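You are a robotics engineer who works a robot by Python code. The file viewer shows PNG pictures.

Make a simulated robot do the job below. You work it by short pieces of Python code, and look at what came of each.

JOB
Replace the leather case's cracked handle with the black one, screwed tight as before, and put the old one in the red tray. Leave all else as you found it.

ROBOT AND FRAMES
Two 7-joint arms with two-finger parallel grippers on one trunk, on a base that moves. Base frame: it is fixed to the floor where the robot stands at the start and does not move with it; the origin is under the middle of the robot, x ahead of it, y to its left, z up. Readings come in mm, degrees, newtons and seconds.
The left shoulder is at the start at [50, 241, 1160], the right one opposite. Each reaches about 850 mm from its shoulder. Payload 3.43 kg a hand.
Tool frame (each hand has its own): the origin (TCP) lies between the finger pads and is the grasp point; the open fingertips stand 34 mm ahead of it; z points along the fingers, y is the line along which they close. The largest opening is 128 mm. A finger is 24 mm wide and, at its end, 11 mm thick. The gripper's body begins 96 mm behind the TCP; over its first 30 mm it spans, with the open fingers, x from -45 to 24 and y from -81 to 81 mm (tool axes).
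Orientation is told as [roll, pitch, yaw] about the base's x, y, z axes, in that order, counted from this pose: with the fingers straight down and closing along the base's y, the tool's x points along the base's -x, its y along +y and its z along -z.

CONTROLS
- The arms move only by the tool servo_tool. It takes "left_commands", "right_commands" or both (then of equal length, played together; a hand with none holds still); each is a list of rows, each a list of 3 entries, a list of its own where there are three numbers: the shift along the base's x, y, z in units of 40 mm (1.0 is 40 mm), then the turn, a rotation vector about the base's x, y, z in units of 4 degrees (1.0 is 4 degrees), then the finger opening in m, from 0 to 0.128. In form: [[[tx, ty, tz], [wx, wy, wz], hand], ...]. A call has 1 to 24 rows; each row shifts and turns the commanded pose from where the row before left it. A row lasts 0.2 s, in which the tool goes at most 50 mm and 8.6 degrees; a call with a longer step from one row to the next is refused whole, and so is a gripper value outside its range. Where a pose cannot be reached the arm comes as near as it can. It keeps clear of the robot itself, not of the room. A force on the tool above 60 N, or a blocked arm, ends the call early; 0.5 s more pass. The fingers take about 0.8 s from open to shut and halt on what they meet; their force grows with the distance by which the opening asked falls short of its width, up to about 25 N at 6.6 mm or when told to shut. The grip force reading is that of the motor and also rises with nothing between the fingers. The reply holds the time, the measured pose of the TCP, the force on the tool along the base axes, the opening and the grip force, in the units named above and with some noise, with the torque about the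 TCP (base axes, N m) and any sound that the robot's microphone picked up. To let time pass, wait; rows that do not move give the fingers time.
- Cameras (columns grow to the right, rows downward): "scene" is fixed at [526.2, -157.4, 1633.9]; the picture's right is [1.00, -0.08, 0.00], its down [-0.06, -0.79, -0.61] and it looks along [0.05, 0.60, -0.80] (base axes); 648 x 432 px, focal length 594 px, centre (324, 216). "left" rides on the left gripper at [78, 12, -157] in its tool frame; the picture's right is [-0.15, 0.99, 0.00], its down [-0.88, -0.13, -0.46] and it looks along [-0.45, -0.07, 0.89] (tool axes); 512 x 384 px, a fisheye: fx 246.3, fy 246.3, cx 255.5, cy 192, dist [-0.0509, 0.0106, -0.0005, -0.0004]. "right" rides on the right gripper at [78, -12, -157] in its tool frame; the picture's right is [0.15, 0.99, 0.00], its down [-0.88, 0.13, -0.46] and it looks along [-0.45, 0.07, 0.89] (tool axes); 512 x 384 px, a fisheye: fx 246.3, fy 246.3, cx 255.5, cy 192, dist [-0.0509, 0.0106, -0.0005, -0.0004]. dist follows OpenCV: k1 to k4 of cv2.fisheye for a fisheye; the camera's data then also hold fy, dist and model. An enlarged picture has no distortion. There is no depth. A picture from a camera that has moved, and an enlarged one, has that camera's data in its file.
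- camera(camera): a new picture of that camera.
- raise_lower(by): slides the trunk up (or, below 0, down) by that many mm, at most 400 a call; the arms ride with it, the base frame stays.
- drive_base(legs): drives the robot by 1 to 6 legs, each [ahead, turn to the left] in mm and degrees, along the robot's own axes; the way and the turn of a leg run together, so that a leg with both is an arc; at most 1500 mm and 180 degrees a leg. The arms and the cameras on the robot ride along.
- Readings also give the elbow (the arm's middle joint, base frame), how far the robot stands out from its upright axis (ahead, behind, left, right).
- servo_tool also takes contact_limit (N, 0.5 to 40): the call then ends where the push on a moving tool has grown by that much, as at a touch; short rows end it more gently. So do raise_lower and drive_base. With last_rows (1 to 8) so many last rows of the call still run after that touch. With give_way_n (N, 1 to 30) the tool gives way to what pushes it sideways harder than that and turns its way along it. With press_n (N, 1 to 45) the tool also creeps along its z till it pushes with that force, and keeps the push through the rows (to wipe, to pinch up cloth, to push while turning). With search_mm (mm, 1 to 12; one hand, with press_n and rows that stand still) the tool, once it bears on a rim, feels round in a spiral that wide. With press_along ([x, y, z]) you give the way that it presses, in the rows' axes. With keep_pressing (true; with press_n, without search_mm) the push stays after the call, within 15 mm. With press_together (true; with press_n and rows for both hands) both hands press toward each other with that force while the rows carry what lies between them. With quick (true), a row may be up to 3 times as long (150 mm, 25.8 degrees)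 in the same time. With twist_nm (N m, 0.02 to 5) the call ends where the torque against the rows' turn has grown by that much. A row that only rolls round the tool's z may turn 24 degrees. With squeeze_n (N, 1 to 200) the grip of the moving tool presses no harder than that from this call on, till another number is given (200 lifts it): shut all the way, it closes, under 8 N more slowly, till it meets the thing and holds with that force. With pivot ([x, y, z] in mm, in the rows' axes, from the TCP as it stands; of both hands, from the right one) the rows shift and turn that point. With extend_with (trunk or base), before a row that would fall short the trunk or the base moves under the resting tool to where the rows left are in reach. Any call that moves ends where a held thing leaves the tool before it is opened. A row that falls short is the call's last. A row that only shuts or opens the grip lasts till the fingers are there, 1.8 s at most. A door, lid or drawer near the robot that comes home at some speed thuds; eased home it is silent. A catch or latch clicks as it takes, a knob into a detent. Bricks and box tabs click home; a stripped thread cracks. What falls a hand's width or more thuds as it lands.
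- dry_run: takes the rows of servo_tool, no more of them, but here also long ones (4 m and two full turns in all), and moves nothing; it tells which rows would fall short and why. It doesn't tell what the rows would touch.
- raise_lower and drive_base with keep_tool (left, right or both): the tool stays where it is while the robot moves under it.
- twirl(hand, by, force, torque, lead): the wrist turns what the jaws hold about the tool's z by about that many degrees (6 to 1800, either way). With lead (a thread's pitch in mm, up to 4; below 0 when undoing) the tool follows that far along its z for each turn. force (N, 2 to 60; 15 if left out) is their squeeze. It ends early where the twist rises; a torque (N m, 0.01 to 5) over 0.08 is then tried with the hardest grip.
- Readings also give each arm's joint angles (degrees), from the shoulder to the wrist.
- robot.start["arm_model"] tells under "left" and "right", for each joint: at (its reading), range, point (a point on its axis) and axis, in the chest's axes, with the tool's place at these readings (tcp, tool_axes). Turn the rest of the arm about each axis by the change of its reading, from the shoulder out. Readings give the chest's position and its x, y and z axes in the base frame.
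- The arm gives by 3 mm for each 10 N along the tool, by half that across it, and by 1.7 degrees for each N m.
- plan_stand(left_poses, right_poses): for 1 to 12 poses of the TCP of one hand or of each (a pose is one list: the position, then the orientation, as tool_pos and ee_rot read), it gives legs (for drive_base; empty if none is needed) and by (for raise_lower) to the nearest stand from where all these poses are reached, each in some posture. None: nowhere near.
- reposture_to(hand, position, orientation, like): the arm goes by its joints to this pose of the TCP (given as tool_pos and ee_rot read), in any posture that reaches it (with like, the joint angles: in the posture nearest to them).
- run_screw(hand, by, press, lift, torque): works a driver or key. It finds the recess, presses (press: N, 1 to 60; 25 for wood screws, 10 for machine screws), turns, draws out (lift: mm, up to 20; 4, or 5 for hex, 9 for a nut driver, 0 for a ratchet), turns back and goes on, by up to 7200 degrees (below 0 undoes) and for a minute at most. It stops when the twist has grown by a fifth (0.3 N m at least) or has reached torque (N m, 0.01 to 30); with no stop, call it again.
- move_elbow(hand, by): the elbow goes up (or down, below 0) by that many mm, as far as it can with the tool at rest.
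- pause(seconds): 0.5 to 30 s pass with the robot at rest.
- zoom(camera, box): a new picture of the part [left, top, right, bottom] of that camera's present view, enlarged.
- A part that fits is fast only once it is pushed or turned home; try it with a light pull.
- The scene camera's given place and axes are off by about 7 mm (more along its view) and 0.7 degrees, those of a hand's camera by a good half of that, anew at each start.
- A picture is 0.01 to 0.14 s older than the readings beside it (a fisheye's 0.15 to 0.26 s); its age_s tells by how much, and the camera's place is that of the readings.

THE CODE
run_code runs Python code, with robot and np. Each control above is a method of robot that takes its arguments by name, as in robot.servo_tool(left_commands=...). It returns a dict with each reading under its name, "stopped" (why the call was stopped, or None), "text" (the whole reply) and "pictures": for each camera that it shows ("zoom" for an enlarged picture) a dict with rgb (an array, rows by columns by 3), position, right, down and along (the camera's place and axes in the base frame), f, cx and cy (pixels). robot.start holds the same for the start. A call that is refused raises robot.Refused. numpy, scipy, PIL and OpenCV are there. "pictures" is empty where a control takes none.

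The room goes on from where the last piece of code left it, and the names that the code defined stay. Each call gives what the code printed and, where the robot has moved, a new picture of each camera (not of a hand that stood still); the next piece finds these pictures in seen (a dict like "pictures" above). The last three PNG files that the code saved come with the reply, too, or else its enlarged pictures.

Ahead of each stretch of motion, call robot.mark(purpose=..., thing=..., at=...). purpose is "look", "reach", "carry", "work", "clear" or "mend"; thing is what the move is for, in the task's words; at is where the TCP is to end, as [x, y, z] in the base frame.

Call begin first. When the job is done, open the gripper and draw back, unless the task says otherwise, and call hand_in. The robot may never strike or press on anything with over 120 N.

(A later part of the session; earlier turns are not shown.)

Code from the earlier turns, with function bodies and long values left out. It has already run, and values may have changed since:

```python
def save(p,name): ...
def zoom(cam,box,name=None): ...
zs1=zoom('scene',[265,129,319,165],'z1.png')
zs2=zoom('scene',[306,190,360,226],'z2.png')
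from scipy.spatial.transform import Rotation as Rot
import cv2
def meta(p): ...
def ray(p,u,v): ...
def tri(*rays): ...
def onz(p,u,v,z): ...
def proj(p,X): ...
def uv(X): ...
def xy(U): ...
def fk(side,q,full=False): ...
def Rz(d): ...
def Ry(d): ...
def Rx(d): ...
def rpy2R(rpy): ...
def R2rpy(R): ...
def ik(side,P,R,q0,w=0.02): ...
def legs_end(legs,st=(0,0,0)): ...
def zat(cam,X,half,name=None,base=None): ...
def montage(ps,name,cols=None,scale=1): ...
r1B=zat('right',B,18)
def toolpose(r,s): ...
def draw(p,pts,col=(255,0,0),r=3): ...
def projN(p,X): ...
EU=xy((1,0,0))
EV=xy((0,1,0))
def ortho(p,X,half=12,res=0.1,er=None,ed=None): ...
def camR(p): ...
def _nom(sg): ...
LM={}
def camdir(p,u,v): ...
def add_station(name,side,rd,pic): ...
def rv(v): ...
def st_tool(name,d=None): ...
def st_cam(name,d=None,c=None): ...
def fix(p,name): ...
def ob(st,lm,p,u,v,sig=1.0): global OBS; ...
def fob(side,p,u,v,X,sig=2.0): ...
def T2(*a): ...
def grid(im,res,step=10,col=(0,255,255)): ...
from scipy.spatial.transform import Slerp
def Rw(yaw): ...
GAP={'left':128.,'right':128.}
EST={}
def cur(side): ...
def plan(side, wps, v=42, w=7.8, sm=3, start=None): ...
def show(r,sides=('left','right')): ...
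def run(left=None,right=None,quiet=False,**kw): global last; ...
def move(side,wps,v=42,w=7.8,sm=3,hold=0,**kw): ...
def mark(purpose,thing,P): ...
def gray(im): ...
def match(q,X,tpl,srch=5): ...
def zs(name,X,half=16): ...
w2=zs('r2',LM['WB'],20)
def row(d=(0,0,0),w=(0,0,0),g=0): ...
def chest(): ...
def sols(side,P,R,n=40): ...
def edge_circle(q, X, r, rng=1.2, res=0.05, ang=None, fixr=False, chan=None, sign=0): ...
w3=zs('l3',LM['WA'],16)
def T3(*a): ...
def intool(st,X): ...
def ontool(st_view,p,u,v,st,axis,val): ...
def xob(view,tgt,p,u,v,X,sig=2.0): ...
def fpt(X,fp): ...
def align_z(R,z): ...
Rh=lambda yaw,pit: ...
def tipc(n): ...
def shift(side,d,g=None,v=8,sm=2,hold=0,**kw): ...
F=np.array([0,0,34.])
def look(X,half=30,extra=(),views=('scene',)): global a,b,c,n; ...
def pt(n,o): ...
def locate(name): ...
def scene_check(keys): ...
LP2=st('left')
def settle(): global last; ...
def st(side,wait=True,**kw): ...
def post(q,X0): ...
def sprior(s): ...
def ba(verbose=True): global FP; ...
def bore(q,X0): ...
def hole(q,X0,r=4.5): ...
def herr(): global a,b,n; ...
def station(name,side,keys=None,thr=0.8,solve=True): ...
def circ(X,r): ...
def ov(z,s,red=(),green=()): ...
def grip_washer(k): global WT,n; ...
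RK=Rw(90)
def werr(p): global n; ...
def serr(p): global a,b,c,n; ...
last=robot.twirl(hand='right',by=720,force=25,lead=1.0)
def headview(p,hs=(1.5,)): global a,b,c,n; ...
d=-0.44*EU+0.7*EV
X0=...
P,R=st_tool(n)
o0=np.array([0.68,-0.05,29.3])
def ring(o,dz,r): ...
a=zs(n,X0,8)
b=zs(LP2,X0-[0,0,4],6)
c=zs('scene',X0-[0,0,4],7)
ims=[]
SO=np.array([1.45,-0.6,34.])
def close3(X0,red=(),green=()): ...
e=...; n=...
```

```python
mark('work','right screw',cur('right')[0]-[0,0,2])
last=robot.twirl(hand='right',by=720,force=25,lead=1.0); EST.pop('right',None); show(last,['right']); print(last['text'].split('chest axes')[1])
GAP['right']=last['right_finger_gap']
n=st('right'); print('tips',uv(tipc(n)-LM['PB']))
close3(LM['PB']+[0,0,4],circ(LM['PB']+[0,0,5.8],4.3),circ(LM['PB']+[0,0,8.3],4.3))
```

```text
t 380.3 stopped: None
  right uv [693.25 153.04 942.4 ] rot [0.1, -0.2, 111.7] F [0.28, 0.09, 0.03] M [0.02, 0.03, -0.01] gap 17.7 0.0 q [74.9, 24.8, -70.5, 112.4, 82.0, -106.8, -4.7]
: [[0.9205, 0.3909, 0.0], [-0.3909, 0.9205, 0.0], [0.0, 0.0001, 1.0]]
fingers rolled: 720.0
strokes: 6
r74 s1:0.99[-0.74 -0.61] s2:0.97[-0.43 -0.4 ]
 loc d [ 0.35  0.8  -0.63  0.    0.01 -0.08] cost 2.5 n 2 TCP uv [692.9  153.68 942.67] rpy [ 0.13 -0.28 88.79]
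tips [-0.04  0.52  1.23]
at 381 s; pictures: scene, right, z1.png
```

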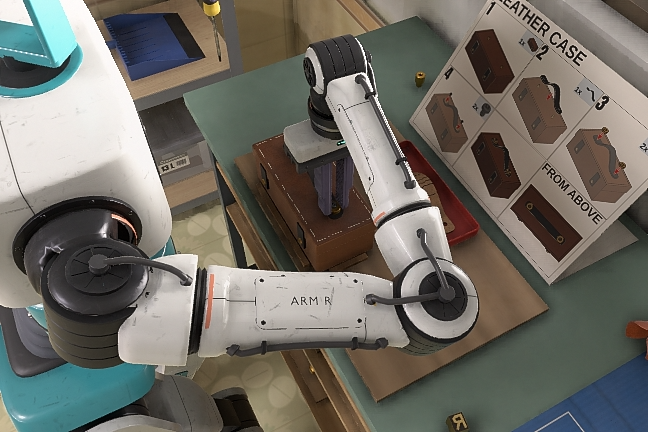

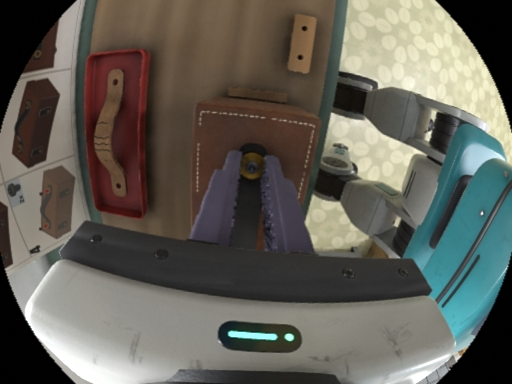

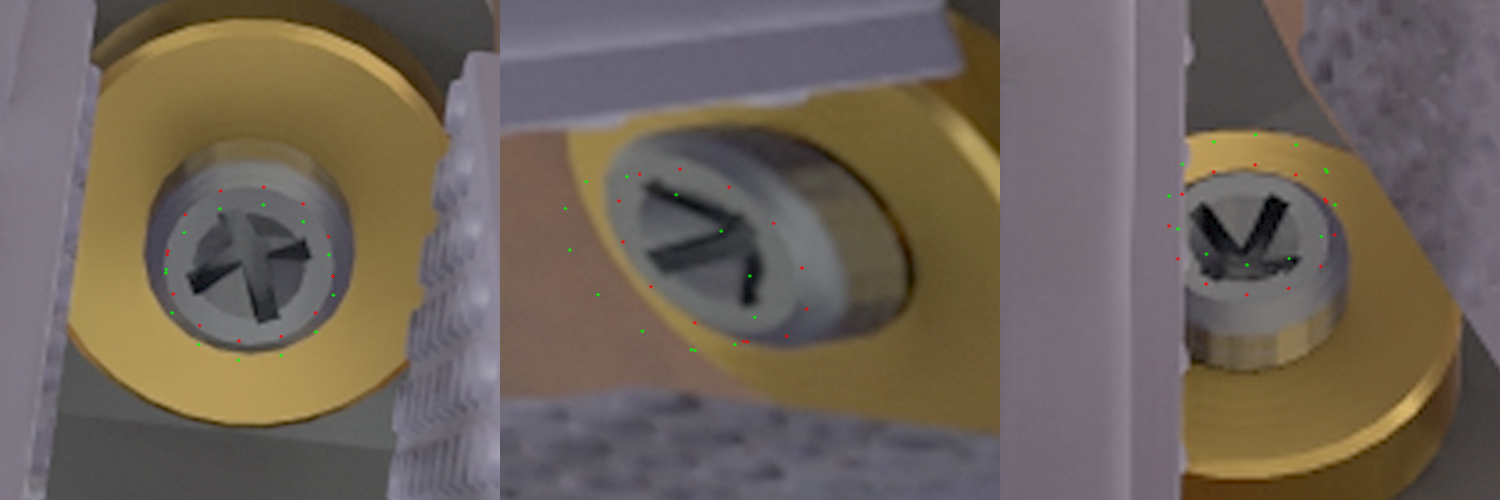

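```python
TO=np.array([1.3,0.4,175.7])
P,R=cur('right'); sl=Slerp([0,1],Rot.from_matrix([R,Rw(20)]))
rr,o=plan('right',[(P+[0,0,20],None,24,12),(xy((690,-90,1030)),Rw(20),40)])
nl=st('left',wait=False); RA=Rw(115); PA_=LM['PA']+[0,0,5.8+6]-RA@TO
rl,o=plan('left',[(PA_+[0,0,24]+60*EV,Rw(92),0),(PA_+[0,0,14],RA,0,25),(PA_,RA,0,10)])
m=max(len(rl),len(rr)); d=robot.dry_run(left_commands=rl+[row(g=0)]*(m-len(rl)),right_commands=rr+[row(g=40)]*(m-len(rr)))['text']; print(len(rl),len(rr),d)
print([tuple(int(x) for x in uv(P+R@TO)) for P,R,g in o])
def dview(p,h):
    global nl,a,b,c
    nl=st('left'); T=pt(nl,TO); print('tip-post',uv(T-LM[p]))
    a=zs(nl,T,12); b=zs(RP,T,12); c=zs('scene',T,14)
    montage([draw(fix(z,s),[T,LM[p]+[0,0,h]]) for z,s in ((a,nl),(b,RP),(c,'scene'))],'z1.png',2); return T-LM[p]
if 'every row' in d:
    mark('reach','left screw',PA_)
    run(left=rl,right=rr); RP=st('right'); e=dview('PA',5.8)
```

```text
l75 s1:0.90[-0.78 -1.66] s2:0.90[-0.7  -1.54] s3:0.99[-1.21 -1.13] s4:0.93[-1.11 -1.07] t1:0.97[-0.94 -1.25] t2:0.93[-0.73 -1.21] t4:0.94[-0.72 -1.09]
 loc d [ 0.99  1.2  -0.17  0.05  0.01 -0.07] cost 6.4 n 7 TCP uv [ 666.28  547.84 1094.36] rpy [-0.03  0.34 15.08]
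17 13 every row is in reach
[(663, 547, 918), (664, 541, 919), (666, 529, 921), (669, 511, 923), (671, 493, 925), (674, 474, 928), (677, 456, 930), (679, 438, 932), (682, 420, 935), (685, 402, 937), (687, 384, 939), (689, 366, 941), (691, 347, 940), (691, 328, 938), (692, 312, 933), (692, 302, 927), (692, 299, 922), (692, 299, 919)]
t 384.5 stopped: None
  left uv [ 691.5   298.48 1093.8 ] rot [0.0, 0.0, 138.0] F [0.2, -0.2, 0.0] M [0.02, -0.04, -0.04] gap 28.8 24.9 q [119.7, 27.2, -93.2, 104.5, -61.8, 93.5, 12.5]
  right uv [ 690.01  -88.68 1031.6 ] rot [-0.1, 0.3, 43.1] F [-0.2, -0.4, -0.2] M [-0.05, -0.03, 0.0] gap 38.7 0.1 q [93.4, 68.1, -73.2, 117.7, 100.7, -107.2, 31.4]
r76 s1:0.99[-1.15  0.93] s2:0.97[-1.1   1.16] s3:0.87[-1.87  1.21] t1:0.99[-1.48  1.2 ] t2:0.98[-1.25  1.41] t4:0.99[-1.32  1.46]
 loc d [ 0.94 -0.32 -0.42 -0.01 -0.   -0.14] cost 4.9 n 6 TCP uv [ 690.28  -89.13 1031.38] rpy [-0.17  0.17 20.1 ]
l77 s1:0.99[-0.05 -0.15] s4:0.97[-0.33 -0.36] t1:0.98[-0.12 -0.13] t2:0.99[-0.12 -0.07] t4:0.99[-0.11 -0.06]
 loc d [ 0.12  0.1   0.36  0.04 -0.   -0.04] cost 2.3 n 5 TCP uv [ 691.77  299.77 1095.33] rpy [ -0.04  -0.04 115.08]
tip-post [-0.1  -0.84 12.16]
at 386 s; pictures: scene, right, left, z1.png
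```

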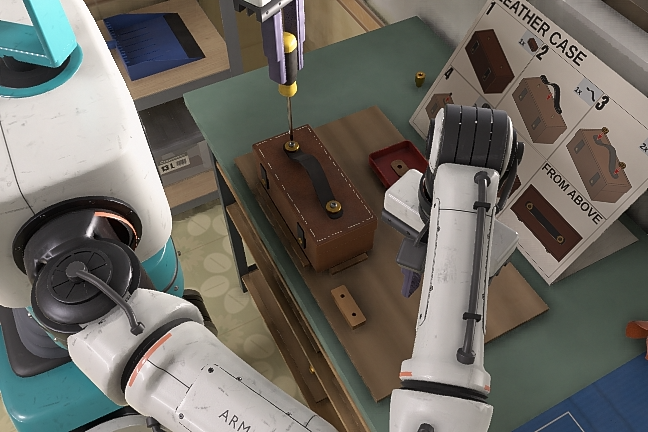

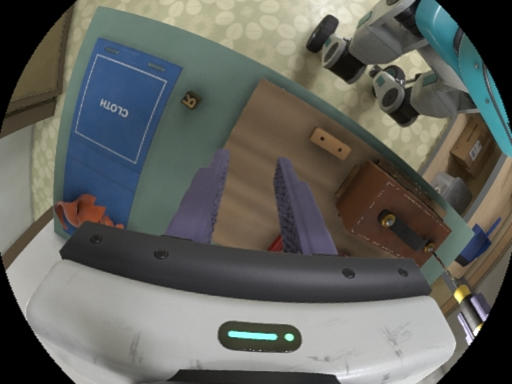

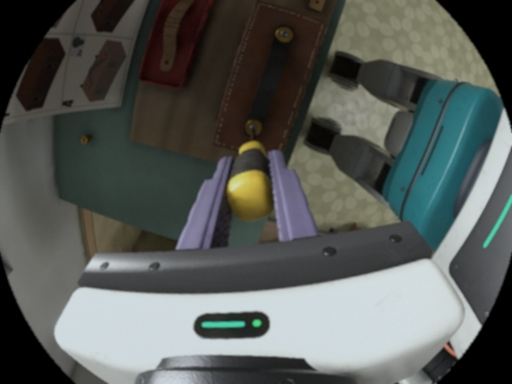

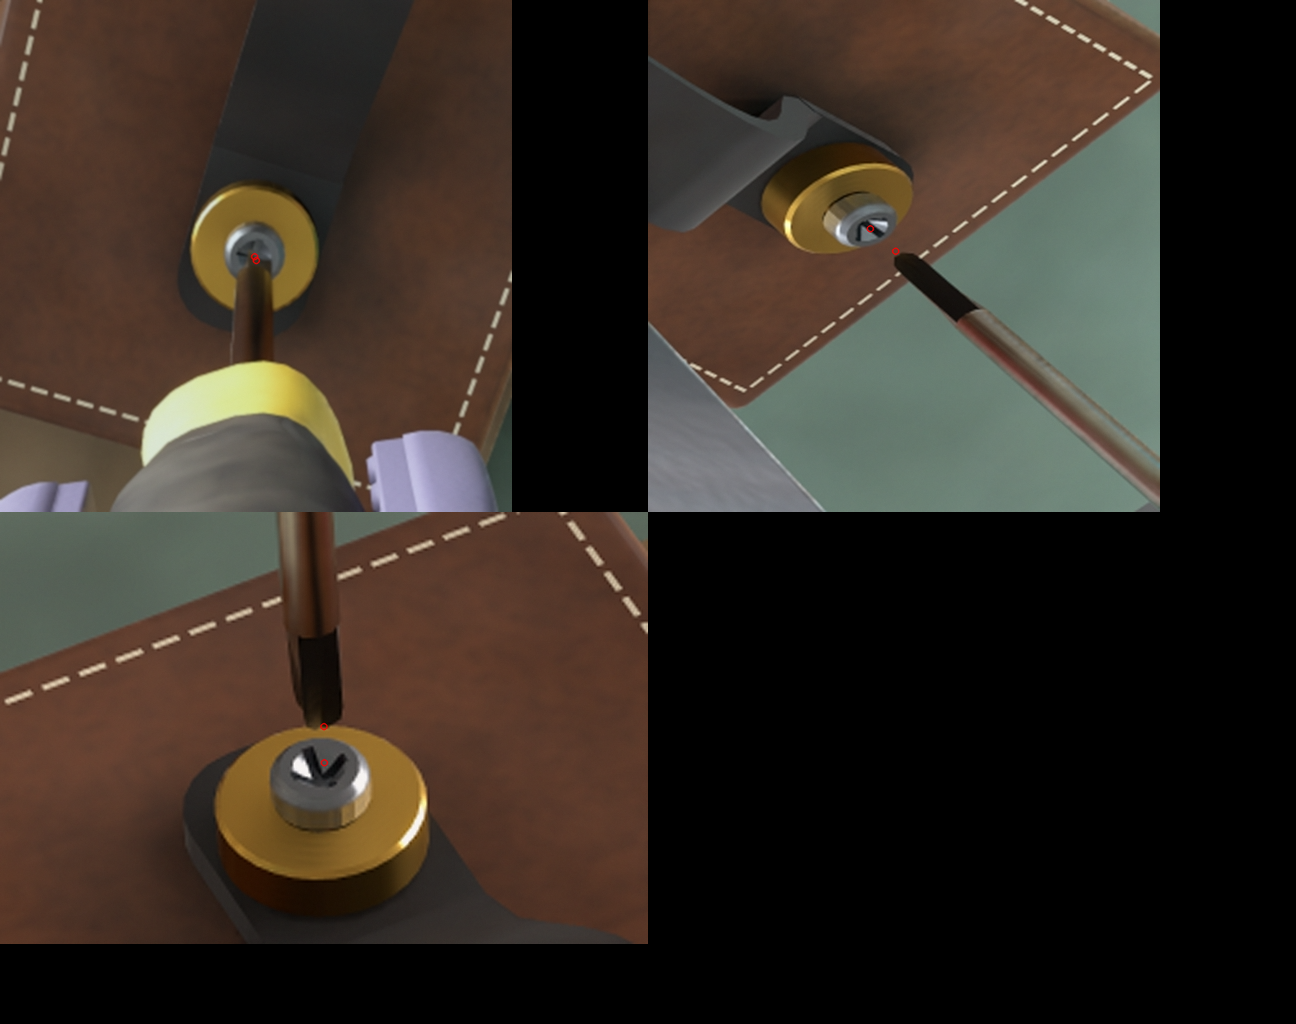

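```python
mark('work','left screw',cur('left')[0]-[0,0,9])
last=robot.run_screw(hand='left',by=1080,press=10,lift=4); EST.pop('left',None); show(last,['left']); print(last['text'].split('chest axes')[1])
e=dview('PA',4.8); print(last['left_mean force'],last['left_moment'])
c0=zoom('scene',[265,129,319,165]); montage([zs1,c0],'z2.png')
```

```text
t 411.4 stopped: the twist has grown
  left uv [ 691.49  301.3  1084.  ] rot [-0.3, -0.7, -16.7] F [0.2, 0.3, 0.1] M [0.01, 0.03, 0.0] gap 28.8 24.8 q [102.0, 26.6, -74.3, 106.3, -73.4, 106.1, -136.1]
: [[0.9205, 0.3908, -0.0001], [-0.3908, 0.9205, 0.0], [0.0001, 0.0, 1.0]]
turned: 357.0
stopped: the twist has grown
l78 s1:0.98[-0.58  0.42] s3:0.99[-0.8   0.52] s4:0.99[-0.71  0.55] t1:0.98[-0.64  0.62]
 loc d [ 0.85 -0.24 -0.08  0.   -0.01 -0.04] cost 1.8 n 4 TCP uv [ 692.08  300.6  1084.14] rpy [ -0.28  -0.68 -39.54]
tip-post [0.27 0.31 0.98]
[-0.01, 0.07, 0.04] [0.02, 0.03, 0.04]
at 412 s; pictures: scene, left, z1.png, z2.png
```

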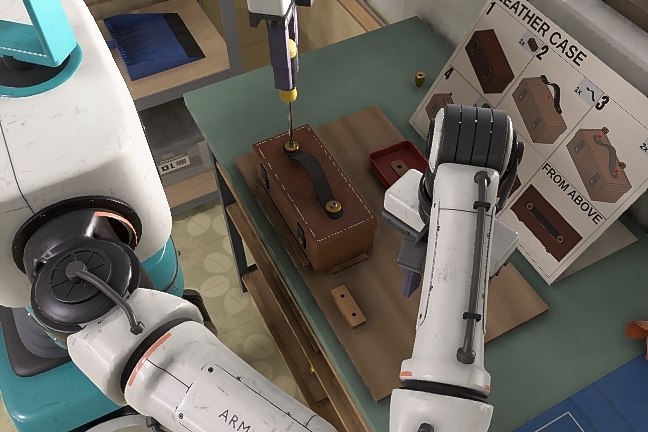

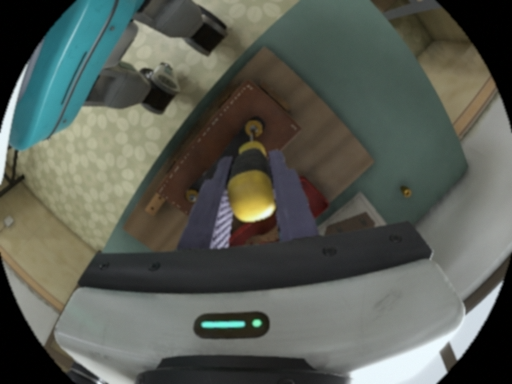

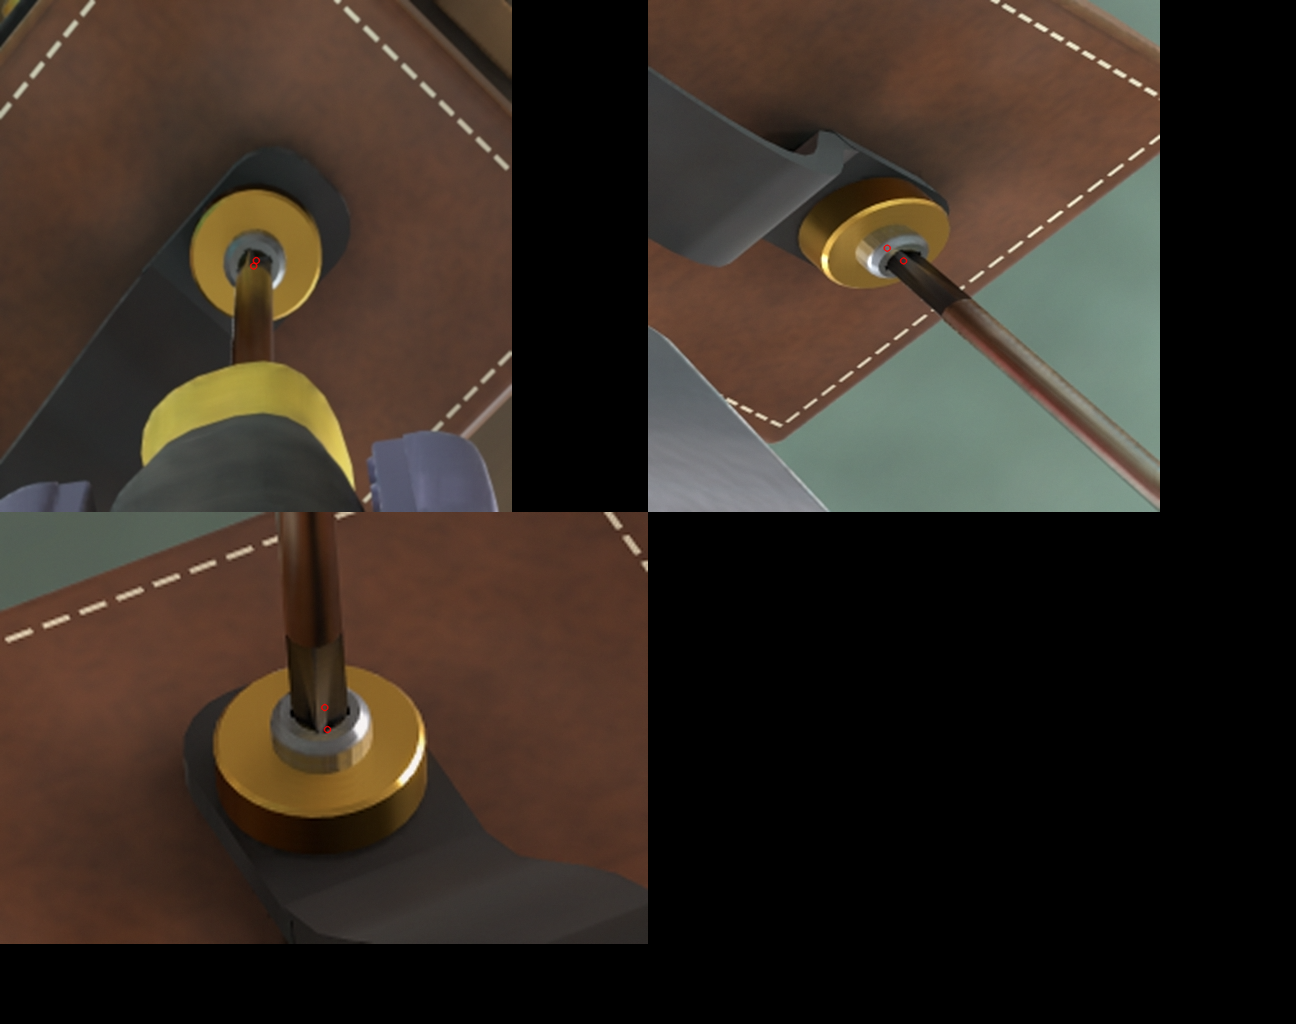

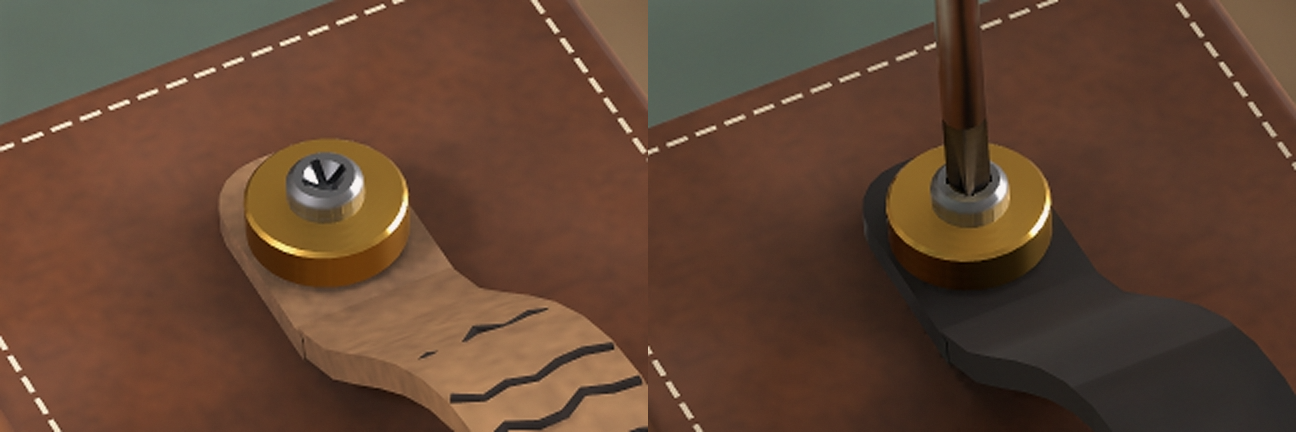

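```python
P,R=cur('left'); y0=last['left_ee_rot'][2]; za=R[:,2]
mark('work','left screw',P)
run(left=[row()]*4+[row(w=za*1.5)]*12,press_n=10,twist_nm=0.45)
print(last['text'].split('chest axes')[1],'yaw change',last['left_ee_rot'][2]-y0)
e=dview('PA',4.8); print(last['left_mean force'],last['left_moment'])
c1=zoom('scene',[265,129,319,165]); montage([c0,c1],'z2.png')
```

```text
t 417.7 stopped: stopped in row 16 (left hand): the torque grew by the amount asked; the commanded pose is now the measured one
  left uv [ 690.43  300.33 1084.3 ] rot [0.0, -0.7, -32.2] F [0.3, 0.4, 0.2] M [-0.04, -0.03, 0.03] gap 28.8 25.0 q [100.6, 26.1, -72.6, 106.4, -74.3, 107.4, -151.0]
: [[0.9205, 0.3908, 0.0001], [-0.3908, 0.9205, 0.0], [-0.0001, -0.0001, 1.0]]
stopped in row 16 (left hand): the torque grew by the amount asked; the commanded pose is now the measured one yaw change -15.500000000000004
l79 s1:0.97[-0.65  0.38] s3:0.99[-0.53  0.34] s4:0.99[-0.4   0.21] t1:0.97[-0.54  0.46]
 loc d [ 0.56 -0.01 -0.04 -0.02 -0.01  0.04] cost 1.7 n 4 TCP uv [ 691.51  300.19 1084.21] rpy [  0.02  -0.76 -54.97]
tip-post [0.34 0.2  1.04]
[-0.46, -0.44, -0.59] [-0.02, 0.04, 0.03]
at 418 s; pictures: scene, left, z1.png, z2.png
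```

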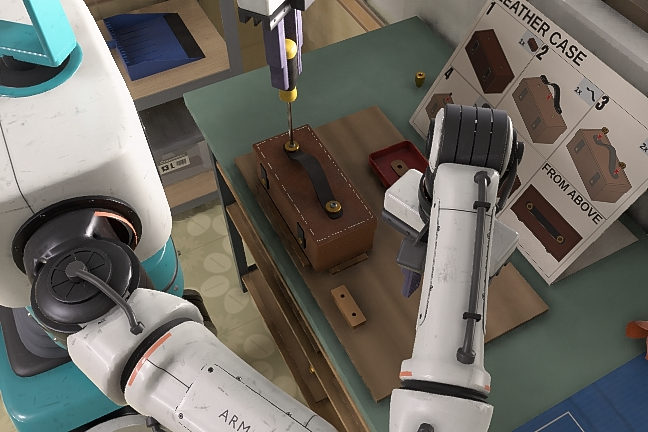

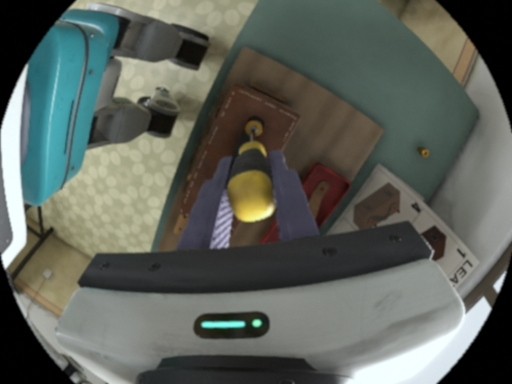

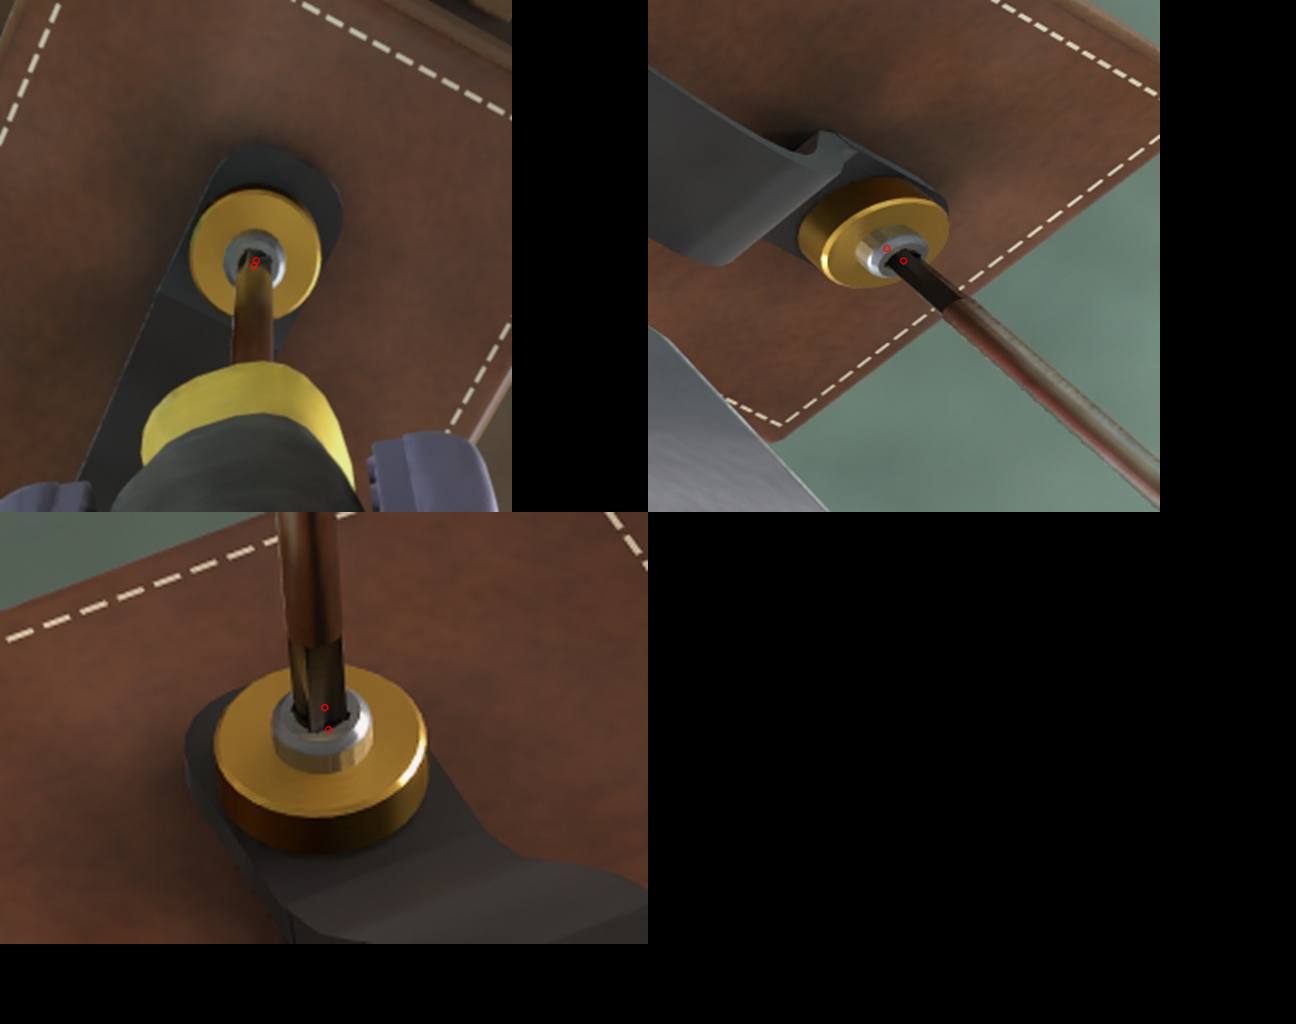

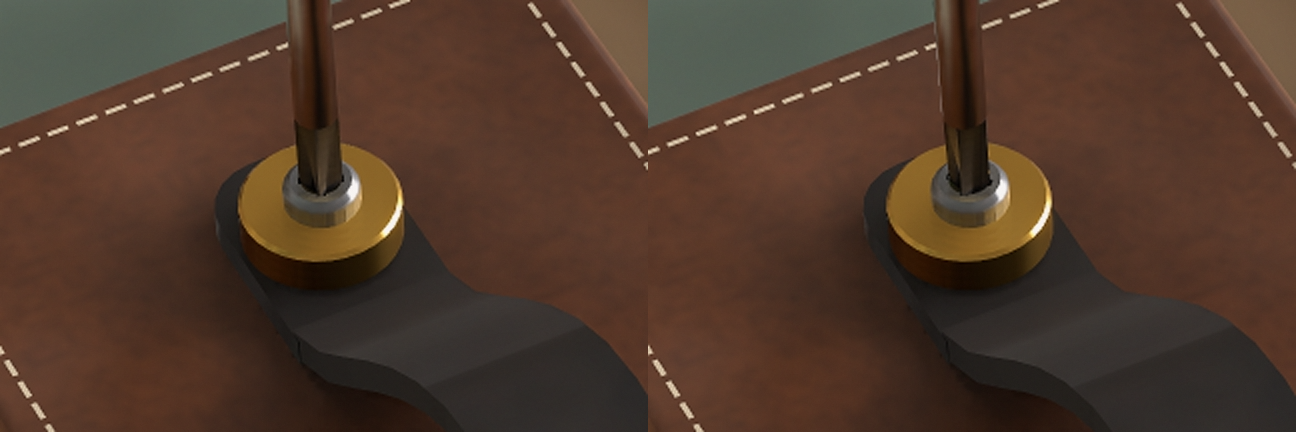

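```python
P,R=cur('left'); RB=Rw(75); PB_=LM['PB']+[0,0,5.8+6]-RB@TO; sl=Slerp([0,1],Rot.from_matrix([R,RB]))
rl,o=plan('left',[(P+[0,0,14],None,0,7),(P+[0,0,42]-10*EV,sl(0.15).as_matrix(),0,20),(PB_+[0,0,32]+15*EV,sl(0.85).as_matrix(),0),(PB_,RB,0,12)])
d=robot.dry_run(left_commands=rl)['text']; print(len(rl),d)
print([tuple(int(x) for x in uv(P+R@TO)[1:]) for P,R,g in o])
if 'every row' in d:
    mark('reach','right screw',PB_)
    run(left=rl); e=dview('PB',5.8)
    X=LM['PA']+[0,0,4.9]; Xb=LM['PB']+[0,0,4.9]
    montage([grid(ortho(fix(z,s),x,8,0.04),0.04,4) for z,s,x in ((zs1,'scene',X),(zs('scene',X,8),'scene',X),(w3,'l3',X),(zs2,'scene',Xb),(r1B,'r1',Xb),(w2,'r2',Xb))],'z2.png',3)
```

```text
22 every row is in reach
[(299, 908), (299, 910), (299, 915), (298, 923), (296, 932), (291, 941), (285, 948), (277, 950), (267, 950), (257, 950), (247, 950), (237, 950), (227, 950), (217, 950), (207, 951), (197, 951), (187, 951), (177, 950), (169, 947), (163, 940), (158, 929), (154, 922), (153, 919)]
t 423.0 stopped: None
  left uv [ 692.35  154.28 1094.2 ] rot [-0.1, 0.4, 98.1] F [0.7, 0.6, -0.1] M [0.04, 0.0, -0.02] gap 28.8 25.1 q [125.0, 0.5, -99.6, 83.4, -54.1, 86.0, -26.3]
l80 s1:0.99[-0.64 -0.18] s2:0.98[-0.66 -0.33] s3:0.97[-0.28 -0.4 ] s4:0.94[-0.32 -0.52] t1:0.97[-0.43 -0.09]
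 loc d [ 0.4   0.35  0.2   0.03 -0.01  0.08] cost 2.1 n 5 TCP uv [ 693.65  154.54 1094.54] rpy [-0.13  0.26 75.2 ]
tip-post [ 0.25 -0.82 11.41]
at 423 s; pictures: scene, left, z1.png, z2.png
```

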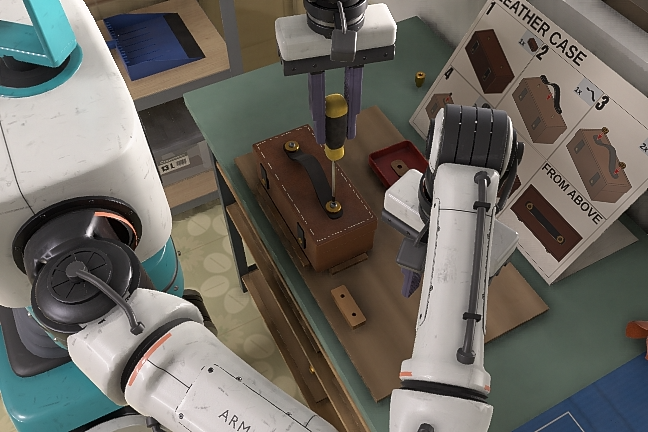

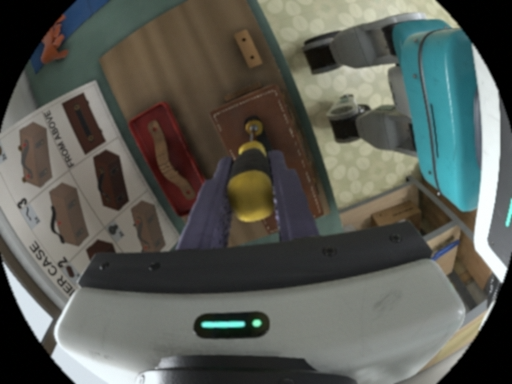

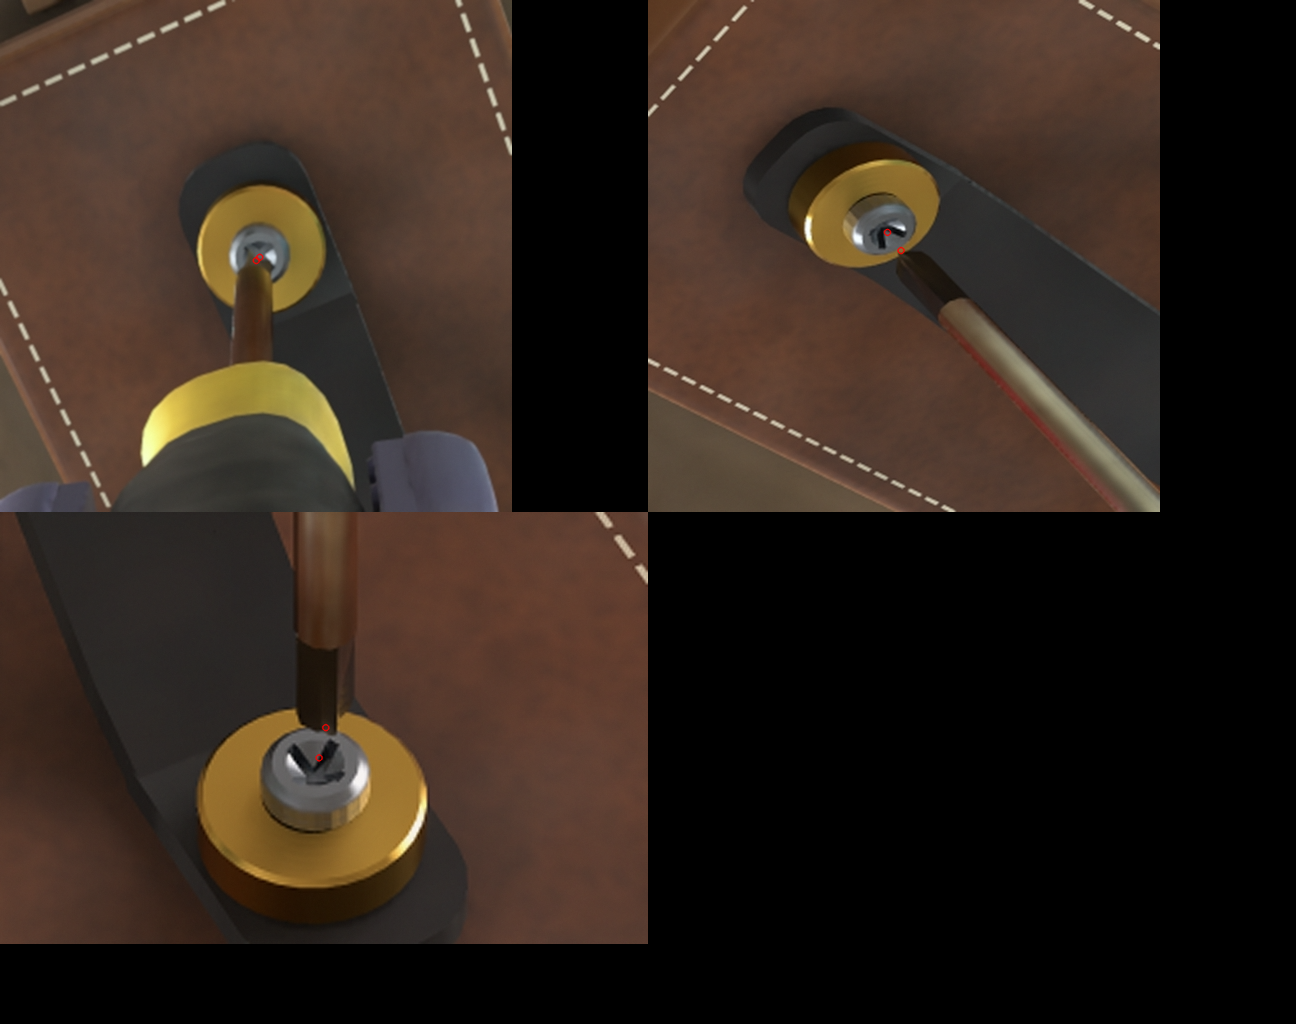

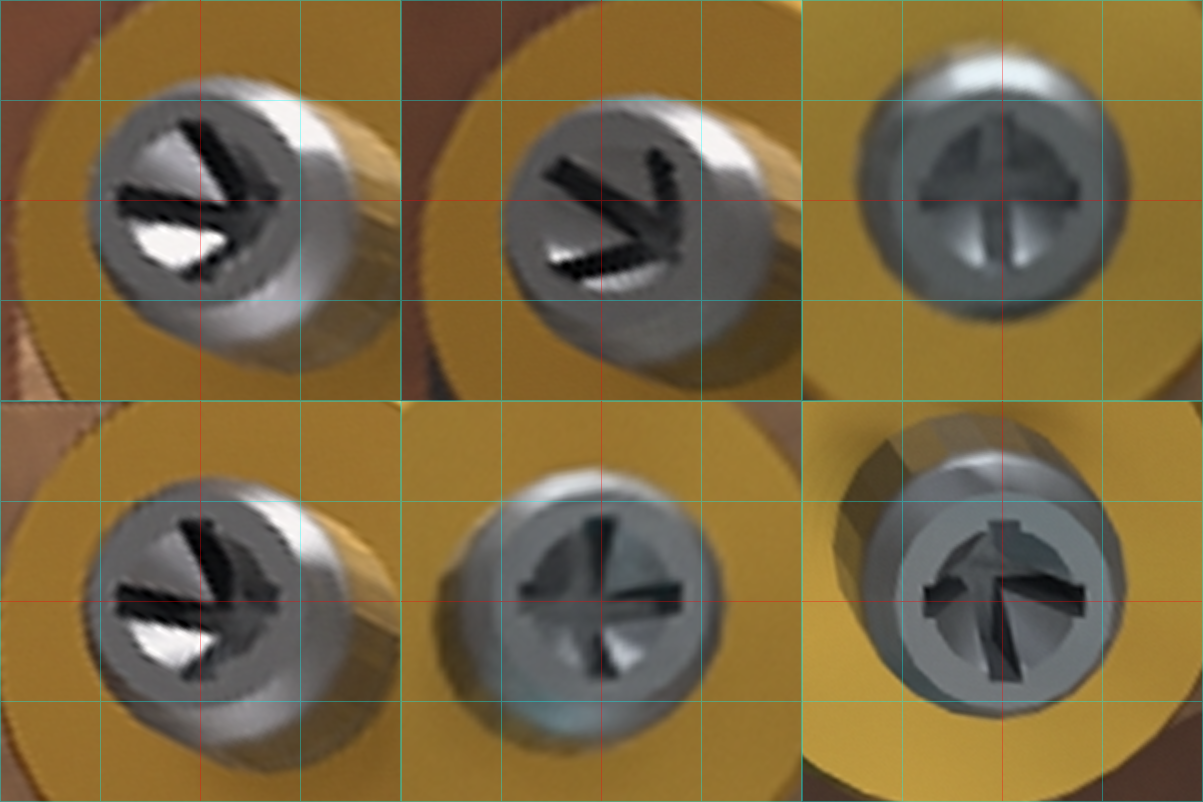

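```python
mark('work','right screw',cur('left')[0]-[0,0,9])
last=robot.run_screw(hand='left',by=1080,press=10,lift=4,torque=0.45); EST.pop('left',None); show(last,['left']); print(last['text'].split('chest axes')[1])
e=dview('PB',4.8); print(last['left_mean force'],last['left_moment'])
c0=zoom('scene',[306,190,360,226]); montage([zs2,c0],'z2.png')
```

```text
t 462.4 stopped: the twist has grown
  left uv [ 693.07  154.96 1084.2 ] rot [-0.4, 0.0, 88.5] F [-0.5, -0.8, 0.1] M [0.02, -0.06, 0.01] gap 28.8 25.1 q [113.3, 1.4, -87.5, 84.9, -67.2, 94.6, -29.7]
: [[0.9205, 0.3908, 0.0001], [-0.3908, 0.9205, 0.0], [-0.0001, -0.0001, 1.0]]
turned: 397.0
stopped: the twist has grown
l81 s1:0.99[0.02 0.42] s2:0.99[-0.03  0.41] s3:0.98[-0.01  0.45] t1:0.97[0.05 0.58]
 loc d [ 0.14 -0.37 -0.03 -0.01 -0.01  0.  ] cost 0.7 n 4 TCP uv [ 693.08  155.   1083.91] rpy [-0.29  0.   65.46]
tip-post [0.11 0.28 0.76]
[0.08, 0.22, -0.28] [0.02, -0.02, 0.03]
at 463 s; pictures: scene, left, z1.png, z2.png
```

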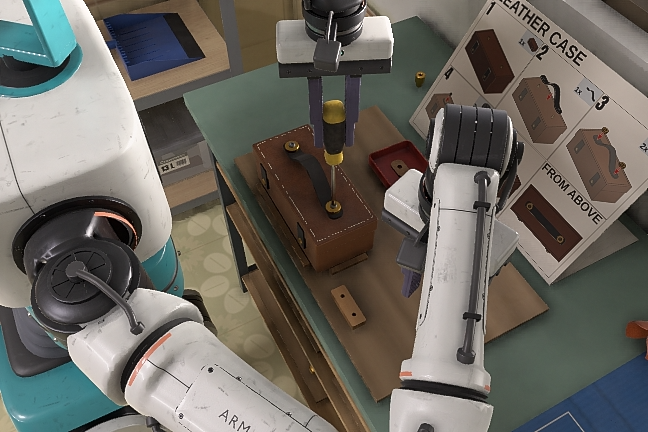

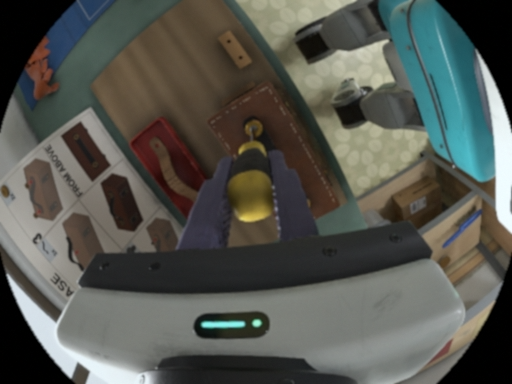

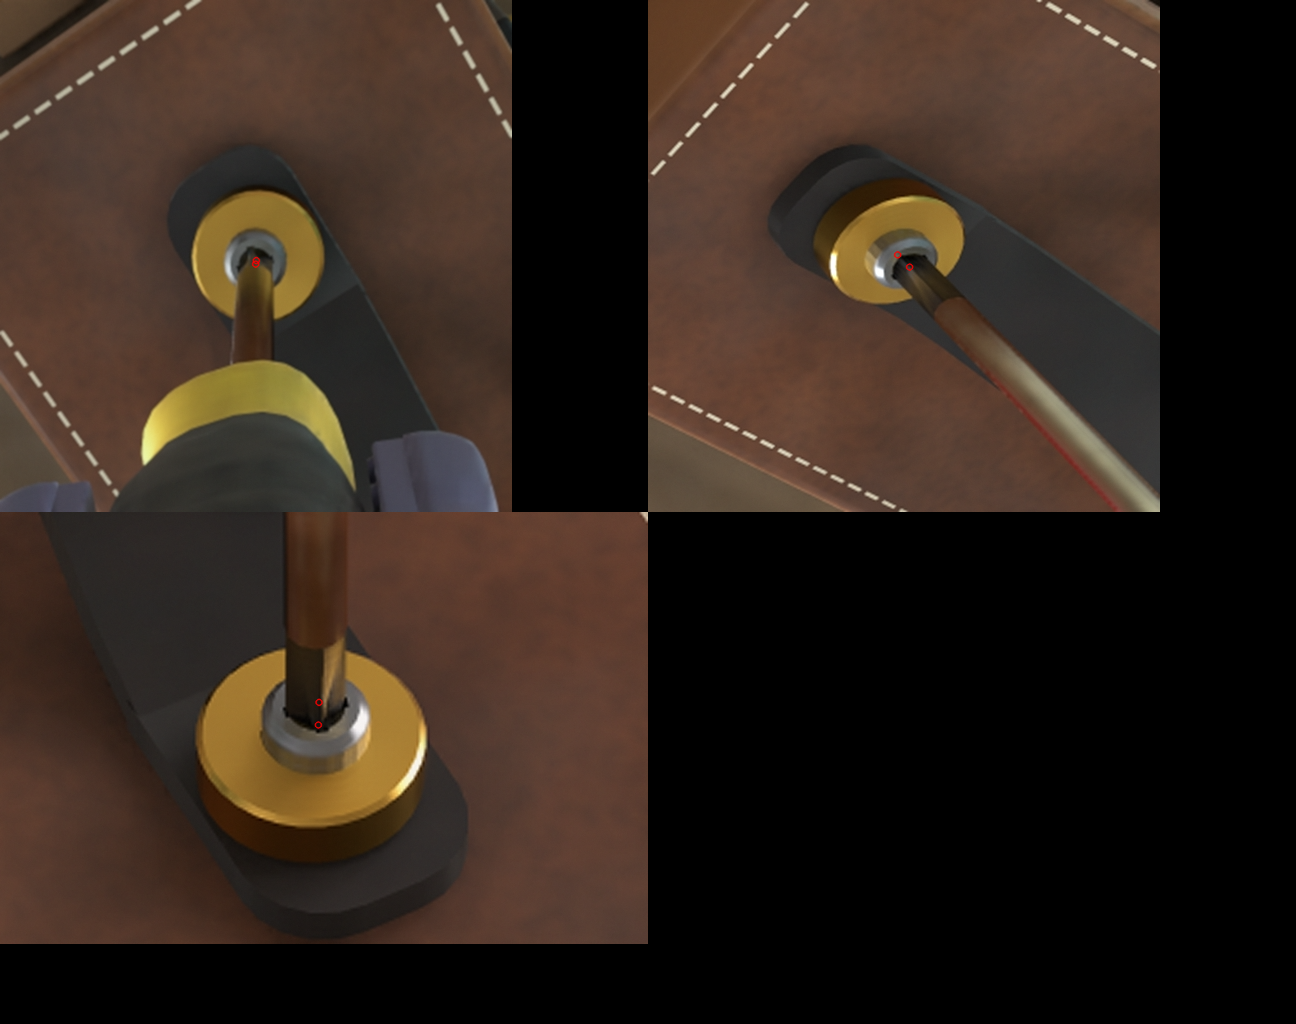

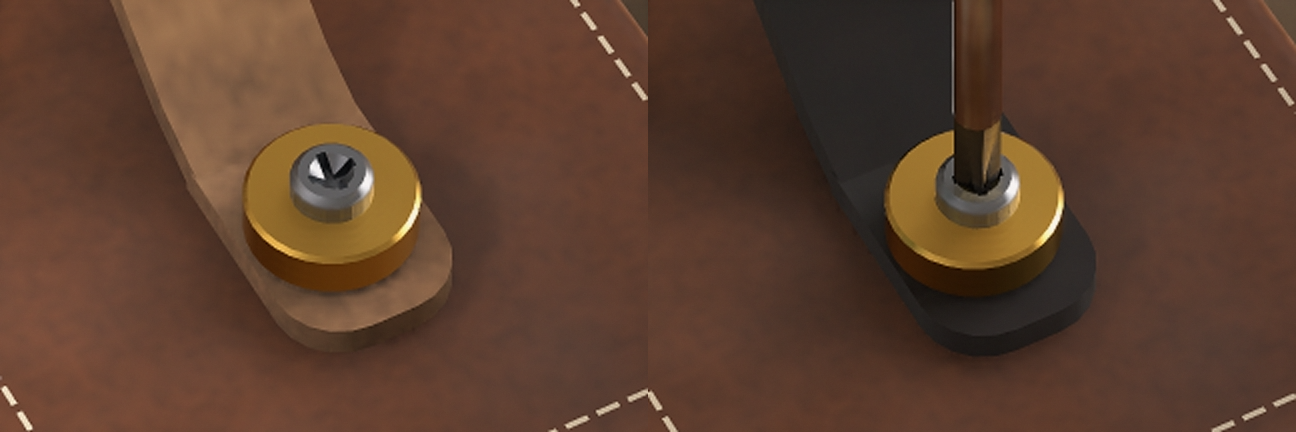

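```python
P,R=cur('left'); y0=last['left_ee_rot'][2]; za=R[:,2]
mark('work','right screw',P)
run(left=[row()]*4+[row(w=za*1.5)]*16,press_n=10,twist_nm=0.45)
print(last['text'].split('chest axes')[1],'yaw change',last['left_ee_rot'][2]-y0)
e=dview('PB',4.8); print(last['left_mean force'],last['left_moment'])
c1=zoom('scene',[306,190,360,226]); montage([c0,c1],'z2.png')
```

```text
t 465.8 stopped: stopped in row 12 (left hand): the torque grew by the amount asked; the commanded pose is now the measured one
  left uv [ 691.85  153.84 1084.3 ] rot [-0.3, -0.1, 80.2] F [0.7, 0.0, -1.0] M [0.04, 0.06, 0.06] gap 28.8 25.1 q [112.6, 1.2, -86.6, 84.9, -68.2, 95.4, -37.4]
: [[0.9205, 0.3908, 0.0001], [-0.3908, 0.9205, -0.0001], [-0.0001, 0.0, 1.0]]
stopped in row 12 (left hand): the torque grew by the amount asked; the commanded pose is now the measured one yaw change -8.099999999999994
l82 s1:0.99[-0.98 -0.23] s2:0.99[-0.89 -0.3 ] s3:0.98[-0.89  0.1 ] t1:0.98[-0.91  0.08]
 loc d [ 0.72  0.59 -0.47  0.01 -0.02  0.03] cost 1.9 n 4 TCP uv [ 692.84  154.49 1084.03] rpy [-0.35 -0.18 57.34]
tip-post [0.14 0.17 0.88]
[-0.13, 0.39, -0.19] [0.0, 0.02, 0.04]
at 466 s; pictures: scene, left, z1.png, z2.png
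```

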